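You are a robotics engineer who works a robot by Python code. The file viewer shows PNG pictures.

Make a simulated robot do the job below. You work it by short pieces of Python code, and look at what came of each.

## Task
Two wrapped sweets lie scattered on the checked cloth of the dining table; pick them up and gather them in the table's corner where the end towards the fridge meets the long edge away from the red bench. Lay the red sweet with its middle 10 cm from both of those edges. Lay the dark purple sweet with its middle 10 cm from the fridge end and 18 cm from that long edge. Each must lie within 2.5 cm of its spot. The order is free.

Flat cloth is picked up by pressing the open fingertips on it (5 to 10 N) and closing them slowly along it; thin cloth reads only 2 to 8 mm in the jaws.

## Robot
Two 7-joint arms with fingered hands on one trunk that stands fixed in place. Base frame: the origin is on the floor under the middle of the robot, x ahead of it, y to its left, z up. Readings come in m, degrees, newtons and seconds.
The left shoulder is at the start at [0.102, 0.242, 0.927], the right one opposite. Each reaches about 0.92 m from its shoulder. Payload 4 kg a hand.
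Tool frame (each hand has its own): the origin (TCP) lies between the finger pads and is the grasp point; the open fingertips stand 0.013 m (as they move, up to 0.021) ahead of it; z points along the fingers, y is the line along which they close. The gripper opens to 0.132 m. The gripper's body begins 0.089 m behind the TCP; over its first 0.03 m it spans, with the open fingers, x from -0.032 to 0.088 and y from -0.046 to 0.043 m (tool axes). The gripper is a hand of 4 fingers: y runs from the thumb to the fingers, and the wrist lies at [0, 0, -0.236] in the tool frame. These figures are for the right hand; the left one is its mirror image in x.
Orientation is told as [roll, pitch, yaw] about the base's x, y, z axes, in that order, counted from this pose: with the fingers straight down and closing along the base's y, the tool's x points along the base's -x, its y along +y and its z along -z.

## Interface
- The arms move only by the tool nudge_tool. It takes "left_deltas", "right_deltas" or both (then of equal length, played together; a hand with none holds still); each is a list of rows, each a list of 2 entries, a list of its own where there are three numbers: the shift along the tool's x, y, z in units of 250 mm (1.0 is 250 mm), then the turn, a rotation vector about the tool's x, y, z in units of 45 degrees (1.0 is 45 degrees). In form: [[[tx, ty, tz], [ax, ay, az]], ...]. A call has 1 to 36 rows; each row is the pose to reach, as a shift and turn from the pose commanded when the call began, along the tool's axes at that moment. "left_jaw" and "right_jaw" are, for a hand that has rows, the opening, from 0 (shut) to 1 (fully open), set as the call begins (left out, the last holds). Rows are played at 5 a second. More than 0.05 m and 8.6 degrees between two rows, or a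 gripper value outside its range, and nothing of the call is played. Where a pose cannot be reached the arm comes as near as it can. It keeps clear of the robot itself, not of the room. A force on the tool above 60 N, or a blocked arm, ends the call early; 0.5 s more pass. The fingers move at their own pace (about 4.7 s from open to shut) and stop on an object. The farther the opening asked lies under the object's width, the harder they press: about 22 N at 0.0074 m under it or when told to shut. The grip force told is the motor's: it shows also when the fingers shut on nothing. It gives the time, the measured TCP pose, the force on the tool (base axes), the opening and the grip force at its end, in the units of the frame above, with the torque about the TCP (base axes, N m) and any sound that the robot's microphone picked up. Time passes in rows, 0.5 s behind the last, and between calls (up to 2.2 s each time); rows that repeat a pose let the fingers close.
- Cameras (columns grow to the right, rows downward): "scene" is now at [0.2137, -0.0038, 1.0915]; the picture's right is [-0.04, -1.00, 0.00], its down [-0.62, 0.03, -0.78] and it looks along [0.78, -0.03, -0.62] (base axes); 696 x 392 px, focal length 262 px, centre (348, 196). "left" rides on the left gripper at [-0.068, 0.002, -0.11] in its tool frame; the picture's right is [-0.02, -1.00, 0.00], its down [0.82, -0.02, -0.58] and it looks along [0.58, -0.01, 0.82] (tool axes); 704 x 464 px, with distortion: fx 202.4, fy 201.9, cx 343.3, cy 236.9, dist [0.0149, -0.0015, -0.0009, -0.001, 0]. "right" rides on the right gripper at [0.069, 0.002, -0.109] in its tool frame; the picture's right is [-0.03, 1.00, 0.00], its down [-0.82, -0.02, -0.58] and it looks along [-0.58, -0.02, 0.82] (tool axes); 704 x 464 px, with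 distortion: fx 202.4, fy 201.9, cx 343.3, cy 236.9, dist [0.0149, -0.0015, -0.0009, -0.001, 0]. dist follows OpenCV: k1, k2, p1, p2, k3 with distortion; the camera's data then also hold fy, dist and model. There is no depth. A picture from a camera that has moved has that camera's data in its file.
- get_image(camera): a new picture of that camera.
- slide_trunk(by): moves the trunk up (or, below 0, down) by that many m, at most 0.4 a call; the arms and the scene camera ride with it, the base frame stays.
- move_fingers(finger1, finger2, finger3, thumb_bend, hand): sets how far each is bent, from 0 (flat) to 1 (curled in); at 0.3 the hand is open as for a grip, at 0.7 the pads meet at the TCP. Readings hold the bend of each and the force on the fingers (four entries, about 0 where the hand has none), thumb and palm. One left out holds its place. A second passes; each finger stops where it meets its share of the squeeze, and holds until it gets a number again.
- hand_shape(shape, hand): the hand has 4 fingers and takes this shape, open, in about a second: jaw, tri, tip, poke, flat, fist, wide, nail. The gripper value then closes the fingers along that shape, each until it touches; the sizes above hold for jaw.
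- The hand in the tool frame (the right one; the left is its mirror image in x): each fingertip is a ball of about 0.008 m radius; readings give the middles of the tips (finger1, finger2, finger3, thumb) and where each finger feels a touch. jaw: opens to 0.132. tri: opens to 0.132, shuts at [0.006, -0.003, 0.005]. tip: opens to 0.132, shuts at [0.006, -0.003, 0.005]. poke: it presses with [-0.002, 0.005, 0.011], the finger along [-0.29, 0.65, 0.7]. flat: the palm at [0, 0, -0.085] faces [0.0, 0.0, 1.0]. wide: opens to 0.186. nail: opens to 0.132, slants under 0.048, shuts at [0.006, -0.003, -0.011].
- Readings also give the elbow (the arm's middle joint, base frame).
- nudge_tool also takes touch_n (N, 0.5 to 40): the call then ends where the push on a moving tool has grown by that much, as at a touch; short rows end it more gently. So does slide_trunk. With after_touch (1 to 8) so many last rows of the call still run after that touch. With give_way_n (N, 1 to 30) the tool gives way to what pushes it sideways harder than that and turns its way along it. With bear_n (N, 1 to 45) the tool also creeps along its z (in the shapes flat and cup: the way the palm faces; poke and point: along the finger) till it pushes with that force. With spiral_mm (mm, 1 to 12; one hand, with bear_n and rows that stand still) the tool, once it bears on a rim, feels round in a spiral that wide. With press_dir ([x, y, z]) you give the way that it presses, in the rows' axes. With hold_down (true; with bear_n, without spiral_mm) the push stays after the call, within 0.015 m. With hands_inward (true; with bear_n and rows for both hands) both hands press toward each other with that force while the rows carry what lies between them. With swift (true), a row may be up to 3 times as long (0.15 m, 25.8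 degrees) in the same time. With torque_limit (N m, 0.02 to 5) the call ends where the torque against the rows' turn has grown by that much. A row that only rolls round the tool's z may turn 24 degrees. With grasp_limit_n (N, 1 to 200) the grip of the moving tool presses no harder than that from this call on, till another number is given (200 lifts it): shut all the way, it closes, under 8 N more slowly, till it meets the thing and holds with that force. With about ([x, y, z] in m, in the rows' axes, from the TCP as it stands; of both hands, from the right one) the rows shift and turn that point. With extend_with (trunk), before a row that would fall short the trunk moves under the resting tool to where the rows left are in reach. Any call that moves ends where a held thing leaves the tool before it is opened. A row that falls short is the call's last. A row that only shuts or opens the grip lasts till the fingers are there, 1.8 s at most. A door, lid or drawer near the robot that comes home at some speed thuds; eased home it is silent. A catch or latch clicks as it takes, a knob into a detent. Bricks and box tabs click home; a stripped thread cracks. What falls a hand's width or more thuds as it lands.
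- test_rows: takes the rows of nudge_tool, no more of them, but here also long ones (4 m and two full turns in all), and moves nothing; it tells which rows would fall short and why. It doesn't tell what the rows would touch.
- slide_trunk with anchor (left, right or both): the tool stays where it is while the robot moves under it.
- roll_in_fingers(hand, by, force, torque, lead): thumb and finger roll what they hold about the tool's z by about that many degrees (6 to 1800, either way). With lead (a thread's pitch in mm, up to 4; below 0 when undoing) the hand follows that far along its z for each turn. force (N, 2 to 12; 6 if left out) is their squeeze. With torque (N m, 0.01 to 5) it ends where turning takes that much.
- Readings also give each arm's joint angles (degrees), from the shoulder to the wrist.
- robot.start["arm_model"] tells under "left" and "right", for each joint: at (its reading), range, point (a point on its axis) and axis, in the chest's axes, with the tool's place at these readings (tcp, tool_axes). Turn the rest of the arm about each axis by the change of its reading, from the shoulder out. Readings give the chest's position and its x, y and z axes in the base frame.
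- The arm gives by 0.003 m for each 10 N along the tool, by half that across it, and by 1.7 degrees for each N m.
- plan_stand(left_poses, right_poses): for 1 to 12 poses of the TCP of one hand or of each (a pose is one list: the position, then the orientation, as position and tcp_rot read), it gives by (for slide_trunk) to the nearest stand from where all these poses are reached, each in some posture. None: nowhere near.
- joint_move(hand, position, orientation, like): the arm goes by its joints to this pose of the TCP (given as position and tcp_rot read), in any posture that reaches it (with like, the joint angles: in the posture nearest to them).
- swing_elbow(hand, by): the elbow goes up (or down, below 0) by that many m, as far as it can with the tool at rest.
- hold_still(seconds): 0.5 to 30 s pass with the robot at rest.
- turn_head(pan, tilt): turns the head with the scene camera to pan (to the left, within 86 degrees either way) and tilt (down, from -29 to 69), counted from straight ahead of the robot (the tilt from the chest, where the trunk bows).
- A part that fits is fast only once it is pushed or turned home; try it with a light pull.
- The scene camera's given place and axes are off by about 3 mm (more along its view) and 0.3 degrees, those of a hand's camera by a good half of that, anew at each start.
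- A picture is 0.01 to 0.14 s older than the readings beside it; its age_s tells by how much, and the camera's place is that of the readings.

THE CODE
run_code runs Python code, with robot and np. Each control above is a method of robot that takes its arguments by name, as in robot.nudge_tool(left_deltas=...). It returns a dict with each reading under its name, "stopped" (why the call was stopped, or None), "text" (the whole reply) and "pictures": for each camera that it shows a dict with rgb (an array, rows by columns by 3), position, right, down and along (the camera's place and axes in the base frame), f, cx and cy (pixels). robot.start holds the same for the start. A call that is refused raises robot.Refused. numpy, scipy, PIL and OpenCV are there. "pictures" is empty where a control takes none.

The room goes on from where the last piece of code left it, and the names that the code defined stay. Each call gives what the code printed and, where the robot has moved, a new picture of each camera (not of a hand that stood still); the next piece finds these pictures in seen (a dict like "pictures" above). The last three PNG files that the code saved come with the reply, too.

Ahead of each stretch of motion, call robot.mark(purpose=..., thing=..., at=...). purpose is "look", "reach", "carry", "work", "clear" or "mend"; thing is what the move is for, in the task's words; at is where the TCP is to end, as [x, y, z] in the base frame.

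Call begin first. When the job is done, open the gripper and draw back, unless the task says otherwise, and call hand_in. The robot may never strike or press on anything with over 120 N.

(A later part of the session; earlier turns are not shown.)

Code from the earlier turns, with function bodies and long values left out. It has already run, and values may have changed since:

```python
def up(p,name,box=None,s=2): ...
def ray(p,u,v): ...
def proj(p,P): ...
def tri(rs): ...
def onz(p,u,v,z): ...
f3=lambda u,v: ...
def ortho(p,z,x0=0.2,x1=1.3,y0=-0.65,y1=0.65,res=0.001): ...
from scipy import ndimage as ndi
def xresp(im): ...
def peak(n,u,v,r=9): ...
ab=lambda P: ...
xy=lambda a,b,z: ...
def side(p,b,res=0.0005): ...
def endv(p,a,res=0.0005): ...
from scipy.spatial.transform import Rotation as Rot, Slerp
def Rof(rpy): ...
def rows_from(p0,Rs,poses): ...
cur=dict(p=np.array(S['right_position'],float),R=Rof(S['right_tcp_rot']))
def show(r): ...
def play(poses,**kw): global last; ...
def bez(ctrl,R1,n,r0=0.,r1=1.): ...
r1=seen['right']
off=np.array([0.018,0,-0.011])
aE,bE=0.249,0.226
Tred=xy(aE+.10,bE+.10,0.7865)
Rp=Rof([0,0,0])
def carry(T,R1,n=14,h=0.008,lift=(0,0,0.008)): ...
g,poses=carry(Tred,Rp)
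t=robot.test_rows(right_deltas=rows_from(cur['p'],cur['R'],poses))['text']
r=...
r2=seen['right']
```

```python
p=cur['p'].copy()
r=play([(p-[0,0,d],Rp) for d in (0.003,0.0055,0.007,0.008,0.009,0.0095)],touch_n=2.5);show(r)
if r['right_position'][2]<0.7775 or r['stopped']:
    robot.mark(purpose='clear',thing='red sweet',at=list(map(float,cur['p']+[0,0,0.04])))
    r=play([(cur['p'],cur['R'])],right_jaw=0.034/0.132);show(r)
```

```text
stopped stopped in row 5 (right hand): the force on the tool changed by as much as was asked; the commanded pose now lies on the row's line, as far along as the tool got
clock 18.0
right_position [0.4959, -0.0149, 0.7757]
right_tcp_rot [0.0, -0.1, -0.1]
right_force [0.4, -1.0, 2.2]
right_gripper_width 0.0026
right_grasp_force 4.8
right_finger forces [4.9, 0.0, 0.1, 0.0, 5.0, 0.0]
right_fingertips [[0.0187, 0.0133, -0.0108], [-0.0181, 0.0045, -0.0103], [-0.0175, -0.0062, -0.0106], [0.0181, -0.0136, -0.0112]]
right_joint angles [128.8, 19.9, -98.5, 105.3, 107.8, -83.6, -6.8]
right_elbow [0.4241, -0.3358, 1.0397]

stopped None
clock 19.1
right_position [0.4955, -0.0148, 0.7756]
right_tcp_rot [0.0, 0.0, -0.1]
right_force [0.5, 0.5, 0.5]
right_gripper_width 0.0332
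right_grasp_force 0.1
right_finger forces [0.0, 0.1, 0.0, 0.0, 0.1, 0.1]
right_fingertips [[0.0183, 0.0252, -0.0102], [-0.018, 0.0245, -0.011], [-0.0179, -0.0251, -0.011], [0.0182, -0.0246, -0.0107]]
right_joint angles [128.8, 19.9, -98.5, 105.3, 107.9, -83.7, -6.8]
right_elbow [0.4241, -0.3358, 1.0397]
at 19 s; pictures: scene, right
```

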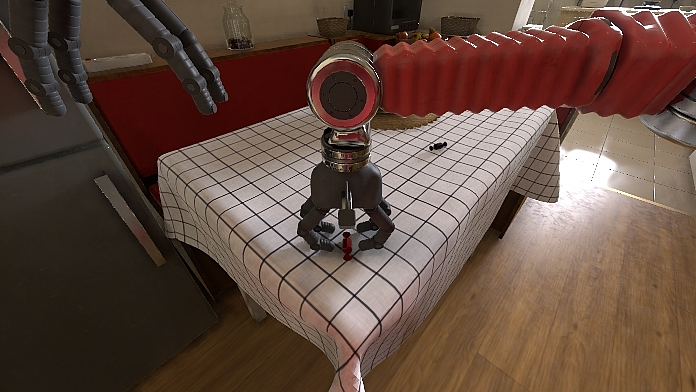

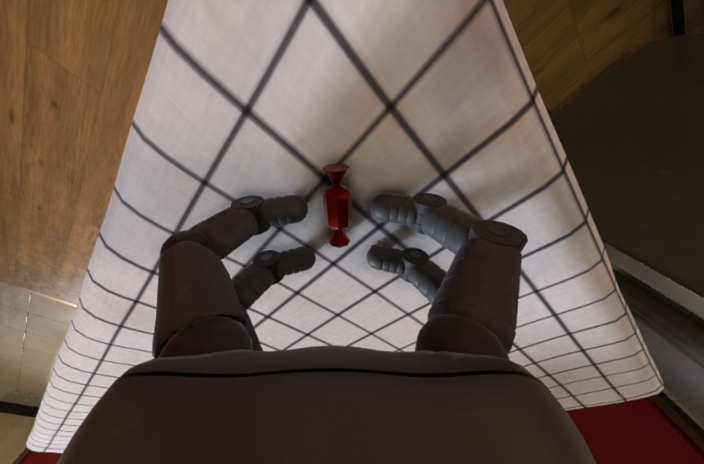

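```python
lean=Rot.from_euler('y',-10,degrees=True).as_matrix()@Rot.from_euler('x',-2,degrees=True).as_matrix()
Rpur=Rof([0,0,-66])@lean
pur=np.array([0.7843,-0.2528,0.7865])
gp=pur-Rpur@off;pre=gp-Rpur[:,2]*0.05
p,R=cur['p'].copy(),cur['R']
ups=[(p+[0,0,d],R) for d in (0.006,0.018,0.034)]
cur['p']=ups[-1][0]
rest=bez([cur['p']+[0,0,0.05],pre+[-0.06,0.04,0.05],pre],Rpur,15,0.03,0.97)[1:]
cur['p']=p
poses=ups+rest
t=robot.test_rows(right_deltas=rows_from(p,R,poses+[(gp+[0.004,0,0],Rpur)]))['text'];print(t)
if t.startswith('every'):
    robot.mark(purpose='reach',thing='dark purple sweet',at=list(map(float,gp)))
    r=play(poses);show(r)
```

```text
every row is in reach
right fingertips at the last pose, as now bent (base frame): [[0.81, -0.242, 0.787], [0.825, -0.274, 0.794], [0.779, -0.295, 0.792], [0.765, -0.263, 0.786]]
stopped None
clock 23.0
right_position [0.7868, -0.2634, 0.8267]
right_tcp_rot [2.1, -9.7, -66.0]
right_force [-0.2, 0.3, 0.3]
right_gripper_width 0.0339
right_grasp_force 0.1
right_finger forces [0.0, 0.1, 0.0, 0.1, 0.0, 0.0]
right_fingertips [[0.0183, 0.0252, -0.0102], [-0.018, 0.0245, -0.011], [-0.0179, -0.0251, -0.011], [0.0182, -0.0246, -0.0107]]
right_joint angles [124.3, 13.1, -106.3, 30.4, 99.2, -93.2, -8.8]
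right_elbow [0.4423, -0.2919, 1.0113]
at 23 s; pictures: scene, right
```

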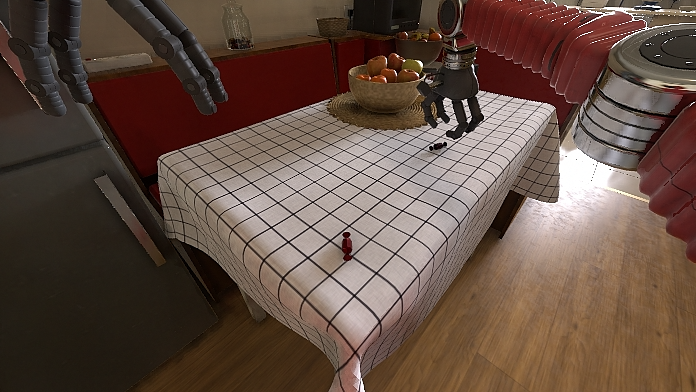

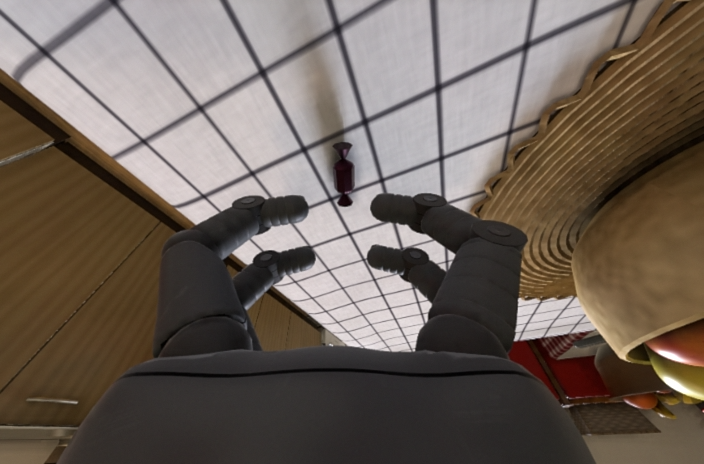

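```python
r3=seen['right']
up(r3,'a.png',(300,130,390,220),10)
def blob(p,box,thr=75):
    im=p['rgb'].astype(int);m=np.zeros(im.shape[:2],bool)
    m[box[1]:box[3],box[0]:box[2]]=True
    m&=(im[...,1]<thr)
    m=ndi.binary_opening(m,np.ones((4,4)))
    v,u=np.where(m);Q=np.array([onz(p,a,b,0.7865) for a,b in zip(u,v)])[:,:2]
    c=Q.mean(0);w,V=np.linalg.eigh(np.cov(Q.T));s=(Q-c)@V
    return c+V@((s.max(0)+s.min(0))/2),np.degrees(np.arctan(V[1,1]/V[0,1])),np.ptp(s,axis=0)
print('purple',blob(r3,(330,140,358,210),60))
print('red before',blob(r1,(327,160,354,228),60))
```

```text
purple (array([ 0.78390658, -0.25304634]), np.float64(-62.91109802426997), array([0.01389423, 0.05024232]))
red before (array([ 0.7337247 , -0.07582742]), np.float64(62.90125174014308), array([0.01666239, 0.04550738]))
at 23 s; pictures: a.png
```

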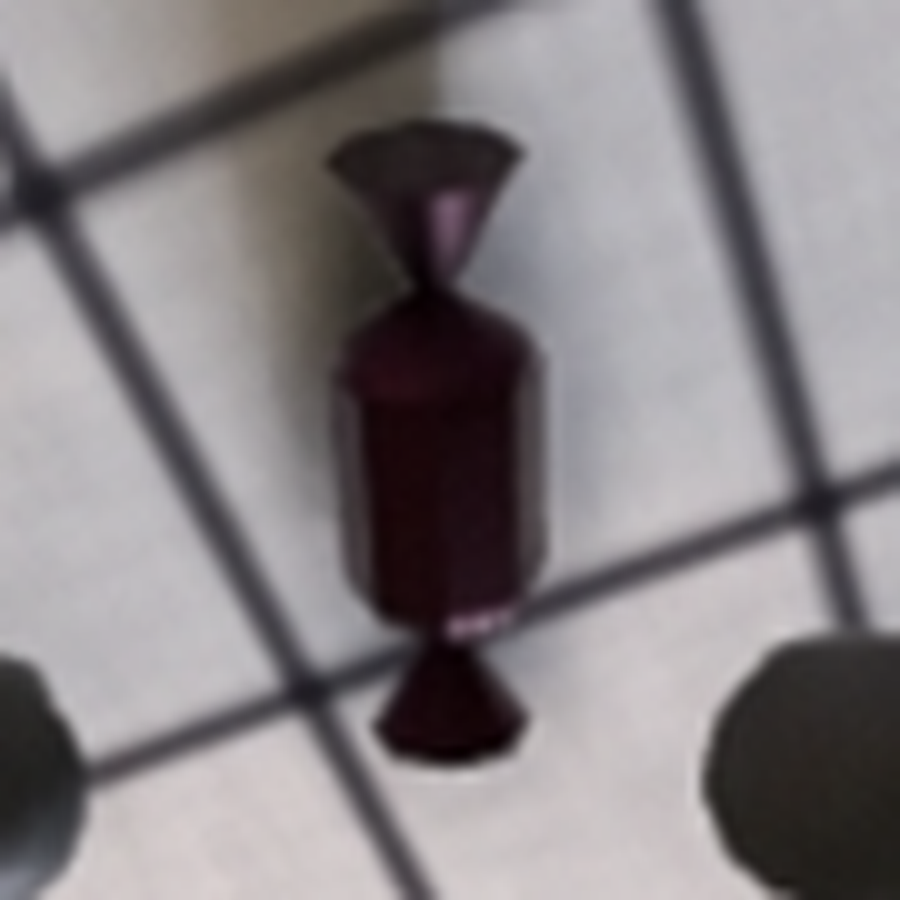

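```python
c=onz(r3,343.5,175.5,0.7855);print(c)
Rpur=Rof([0,0,-64.5])@lean
pur=np.array([c[0],c[1],0.787]);gp=pur-Rpur@off
robot.mark(purpose='reach',thing='dark purple sweet',at=list(map(float,gp)))
r=play(bez([gp+[0,0,0.025],gp+[0,0,0.002]],Rpur,7));show(r)
```

```text
[ 0.78382565 -0.25202619  0.7855    ]
stopped None
clock 24.6
right_position [0.7926, -0.2699, 0.781]
right_tcp_rot [2.0, -9.7, -64.4]
right_force [0.9, 0.0, 0.5]
right_gripper_width 0.0339
right_grasp_force 0.0
right_finger forces [0.0, 0.1, 0.0, 0.0, 0.0, 0.0]
right_fingertips [[0.0183, 0.0252, -0.0102], [-0.018, 0.0245, -0.011], [-0.0179, -0.0251, -0.011], [0.0182, -0.0246, -0.0107]]
right_joint angles [121.4, 14.6, -108.9, 33.1, 100.4, -88.4, -9.0]
right_elbow [0.4464, -0.3033, 0.9947]
at 25 s; pictures: scene, right
```

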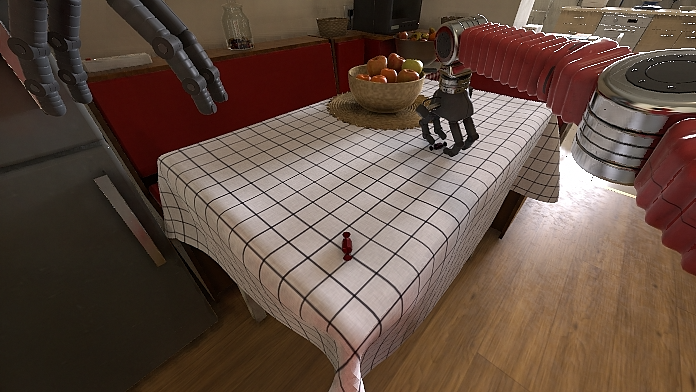

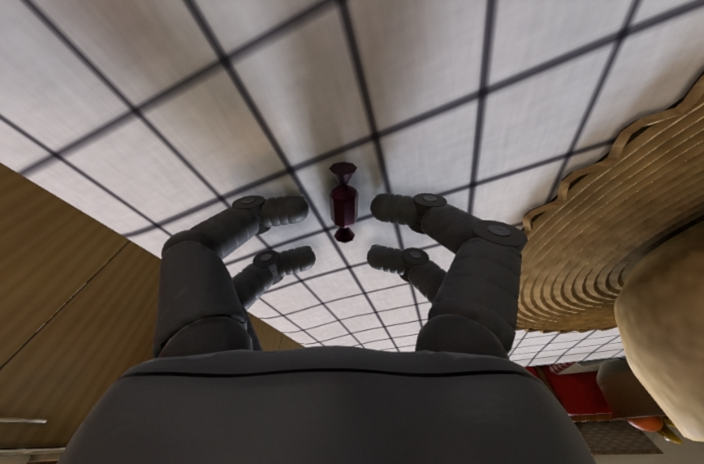

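```python
q=cur['p']+cur['R'][:,1]*0.002+cur['R'][:,0]*0.001
r=play([(q,cur['R'])]*3,bear_n=3);show(r)
r=play([(cur['p'],cur['R'])]*3,right_jaw=0,grasp_limit_n=5,bear_n=3);show(r);print(r.get('right_touch'))
```

```text
stopped None
clock 25.7
right_position [0.7935, -0.2671, 0.7796]
right_tcp_rot [1.9, -9.7, -64.4]
right_force [-0.5, -0.3, 2.5]
right_gripper_width 0.0337
right_grasp_force 0.0
right_finger forces [0.1, 0.0, 0.1, 0.0, 0.1, 0.1]
right_fingertips [[0.0183, 0.0252, -0.0102], [-0.018, 0.0245, -0.011], [-0.0179, -0.0251, -0.011], [0.0182, -0.0246, -0.0107]]
right_joint angles [120.9, 13.7, -108.7, 31.4, 100.4, -88.6, -9.7]
right_elbow [0.4463, -0.2999, 0.99]

stopped None
clock 28.1
right_position [0.7921, -0.268, 0.7793]
right_tcp_rot [1.9, -9.7, -64.4]
right_force [-1.5, -1.4, 3.0]
right_gripper_width 0.0039
right_grasp_force 5.1
right_finger forces [4.5, 0.0, 0.0, 0.1, 4.5, 0.1]
right_fingertips [[0.0177, 0.0113, -0.0108], [-0.018, 0.0057, -0.0098], [-0.018, -0.0061, -0.0091], [0.018, -0.0148, -0.0125]]
right_joint angles [121.0, 14.1, -108.7, 32.0, 100.3, -88.5, -9.5]
right_elbow [0.446, -0.3007, 0.991]

[[0.0183, 0.0051, -0.0114], None, None, [0.0188, -0.0099, -0.0114]]
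at 28 s; pictures: scene, right
```

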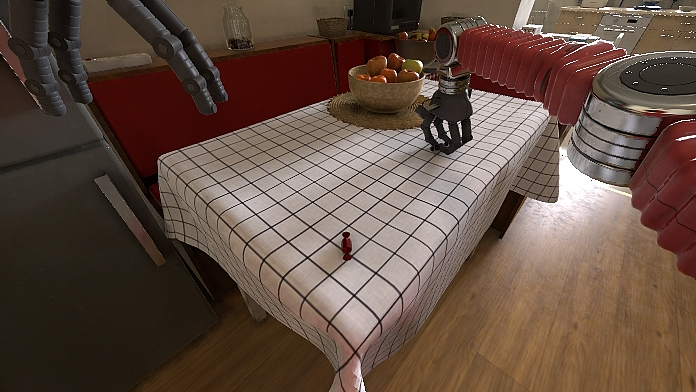

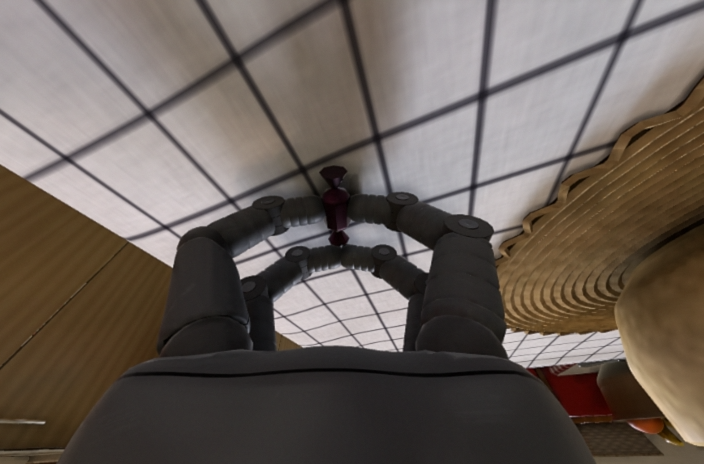

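```python
off=np.array([0.018,-0.002,-0.011])
Rq=Rof([0,0,0])@lean
Tpur=xy(0.3495,0.407,0.787)
g,poses=carry(Tpur,Rq,n=16,lift=(-0.001,0.001,0.008))
t=robot.test_rows(right_deltas=rows_from(cur['p'],cur['R'],poses+[(g,Rq)]))['text'];print(t)
if t.startswith('every'):
    robot.mark(purpose='carry',thing='dark purple sweet',at=list(map(float,g)))
    r=play(poses);show(r)
    print('sweet',ab(np.array(last['right_position'])+Rof(last['right_tcp_rot'])@off))
```

```text
every row is in reach
right fingertips at the last pose, as now bent (base frame): [[0.537, 0.054, 0.784], [0.572, 0.049, 0.79], [0.572, 0.037, 0.788], [0.537, 0.028, 0.784]]
stopped None
clock 32.2
right_position [0.5566, 0.0424, 0.7854]
right_tcp_rot [1.8, -10.3, -0.2]
right_force [0.3, -0.8, 0.6]
right_gripper_width 0.0031
right_grasp_force 5.2
right_finger forces [4.9, 0.1, 0.1, 0.1, 4.9, 0.0]
right_fingertips [[0.018, 0.0113, -0.0103], [-0.018, 0.0057, -0.0098], [-0.018, -0.0061, -0.0091], [0.0175, -0.0139, -0.0106]]
right_joint angles [129.3, 11.2, -99.4, 95.3, 99.7, -80.0, -7.3]
right_elbow [0.4354, -0.2823, 1.048]

sweet [0.35129295 0.40803704 0.79293715]
at 32 s; pictures: scene, right
```

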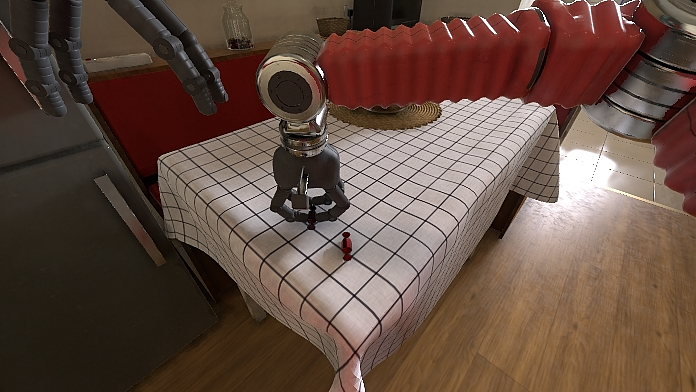

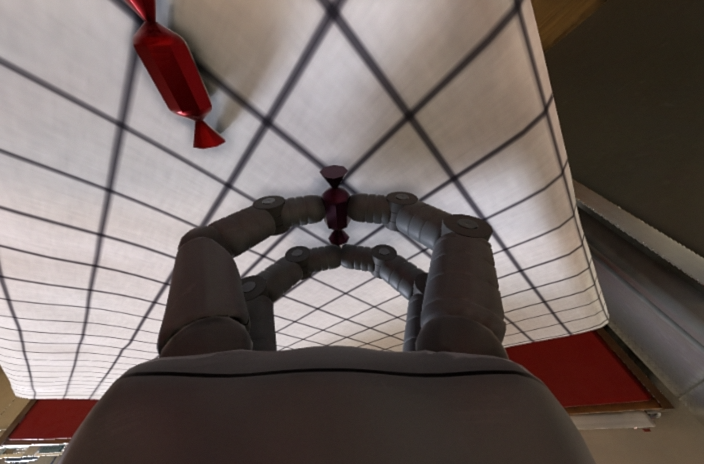

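```python
p=cur['p'].copy()
r=play([(p-[0,0,d],Rq) for d in (0.003,0.005,0.006,0.007,0.008,0.009)],touch_n=2.5);show(r)
if r['right_position'][2]<0.7808:
    robot.mark(purpose='clear',thing='dark purple sweet',at=[0.55,-0.16,0.95])
    r=play([(cur['p'],cur['R'])],right_jaw=0.034/0.132);show(r)
```

```text
stopped stopped in row 5 (right hand): the force on the tool changed by as much as was asked; the commanded pose now lies on the row's line, as far along as the tool got
clock 33.7
right_position [0.5542, 0.0435, 0.7806]
right_tcp_rot [1.9, -10.3, -0.2]
right_force [0.8, -0.2, 0.0]
right_gripper_width 0.0031
right_grasp_force 4.7
right_finger forces [4.9, 0.1, 0.0, 0.0, 4.9, 0.0]
right_fingertips [[0.018, 0.0113, -0.0103], [-0.018, 0.0057, -0.0098], [-0.018, -0.0061, -0.0091], [0.0175, -0.0139, -0.0106]]
right_joint angles [128.8, 11.2, -99.6, 95.5, 99.2, -79.7, -7.0]
right_elbow [0.4326, -0.2834, 1.0456]

stopped None
clock 35.2
right_position [0.5545, 0.044, 0.7808]
right_tcp_rot [1.8, -10.2, -0.2]
right_force [0.0, -0.3, 2.7]
right_gripper_width 0.0351
right_grasp_force 0.0
right_finger forces [0.0, 0.0, 0.1, 0.0, 0.0, 0.0]
right_fingertips [[0.0183, 0.0247, -0.0112], [-0.0179, 0.024, -0.0109], [-0.0189, -0.0253, -0.0101], [0.0181, -0.0285, -0.0108]]
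right_joint angles [128.8, 11.0, -99.6, 95.3, 99.2, -79.8, -7.1]
right_elbow [0.4355, -0.2781, 1.0471]
at 35 s; pictures: scene, right
```

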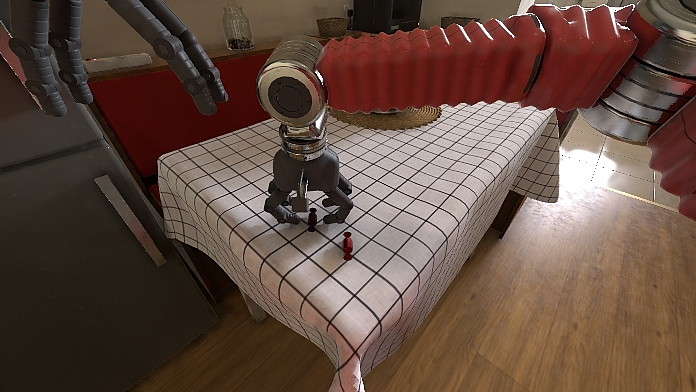

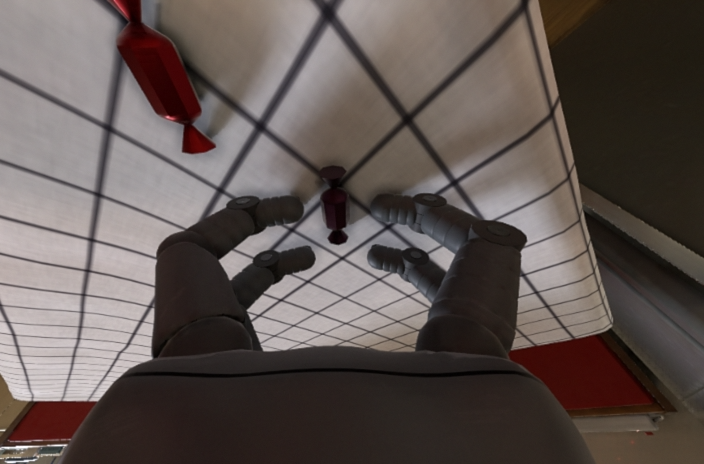

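```python
sprev=seen['scene']
p,R=cur['p'].copy(),cur['R']
ups=[(p+[0,0,d],R) for d in (0.006,0.018,0.034)]
cur['p']=ups[-1][0]
rest=bez([cur['p']+[0,0,0.07],[0.55,-0.16,0.95]],Rof([0,0,0]),10)[1:]
cur['p']=p
r=play(ups+rest);show(r)
```

```text
stopped None
clock 38.0
right_position [0.5526, -0.161, 0.9485]
right_tcp_rot [-0.1, -0.1, 0.3]
right_force [0.0, -0.8, -0.2]
right_gripper_width 0.0339
right_grasp_force 0.1
right_finger forces [0.0, 0.1, 0.0, 0.0, 0.0, 0.0]
right_fingertips [[0.0183, 0.0247, -0.0112], [-0.0179, 0.024, -0.0109], [-0.0189, -0.0253, -0.0101], [0.018, -0.0264, -0.0102]]
right_joint angles [139.1, 33.9, -90.8, 89.9, 115.7, -105.8, -30.8]
right_elbow [0.3695, -0.4157, 1.084]
at 38 s; pictures: scene, right
```

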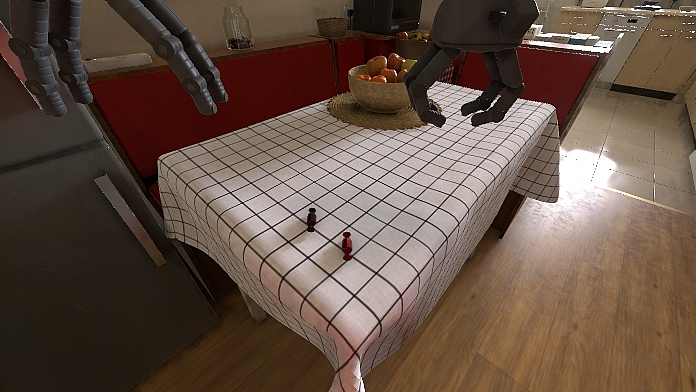

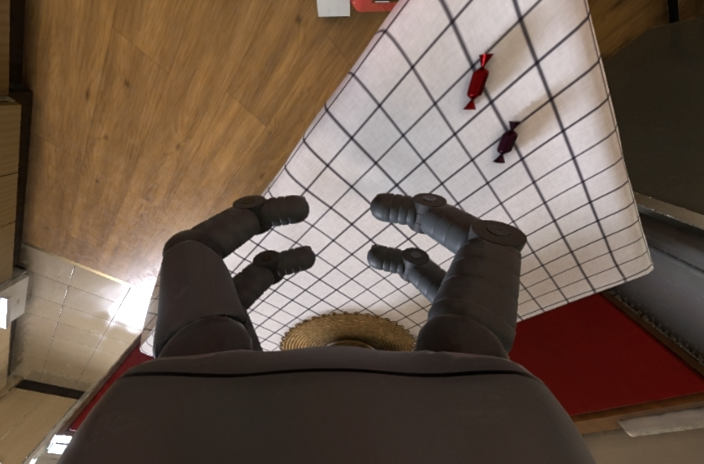

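```python
s4,r4=seen['scene'],seen['right']
for nm,a,b in [('red',(347,245),(478,83)),('purple',(311.5,219),(507,142.5))]:
    P,e=tri([ray(s4,*a),ray(r4,*b)]);q=ab(P)
    print(nm,P.round(4),np.round(e,4),'from fridge end %.3f, from long edge %.3f'%(q[0]-aE,q[1]-bE))
s5=robot.get_image(camera='scene')['pictures']['scene']
up(s5,'a.png',(240,180,460,370),5)
```

```text
red [ 0.4803 -0.0151  0.7825] [0.0012 0.0012] from fridge end 0.101, from long edge 0.103
purple [0.5404 0.043  0.7822] [0.0015 0.0015] from fridge end 0.103, from long edge 0.186
at 38 s; pictures: a.png
```

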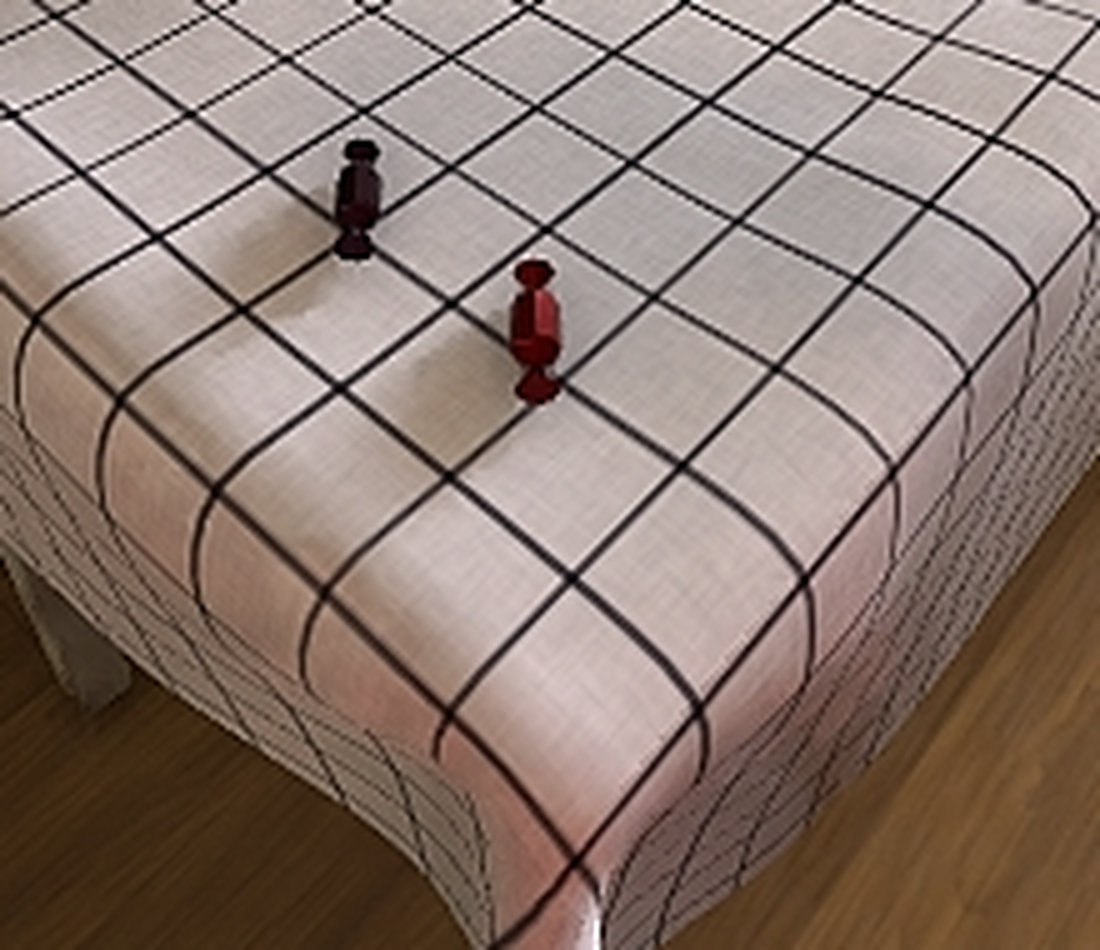

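Request:
hand_in()

```text
Handed in.
```

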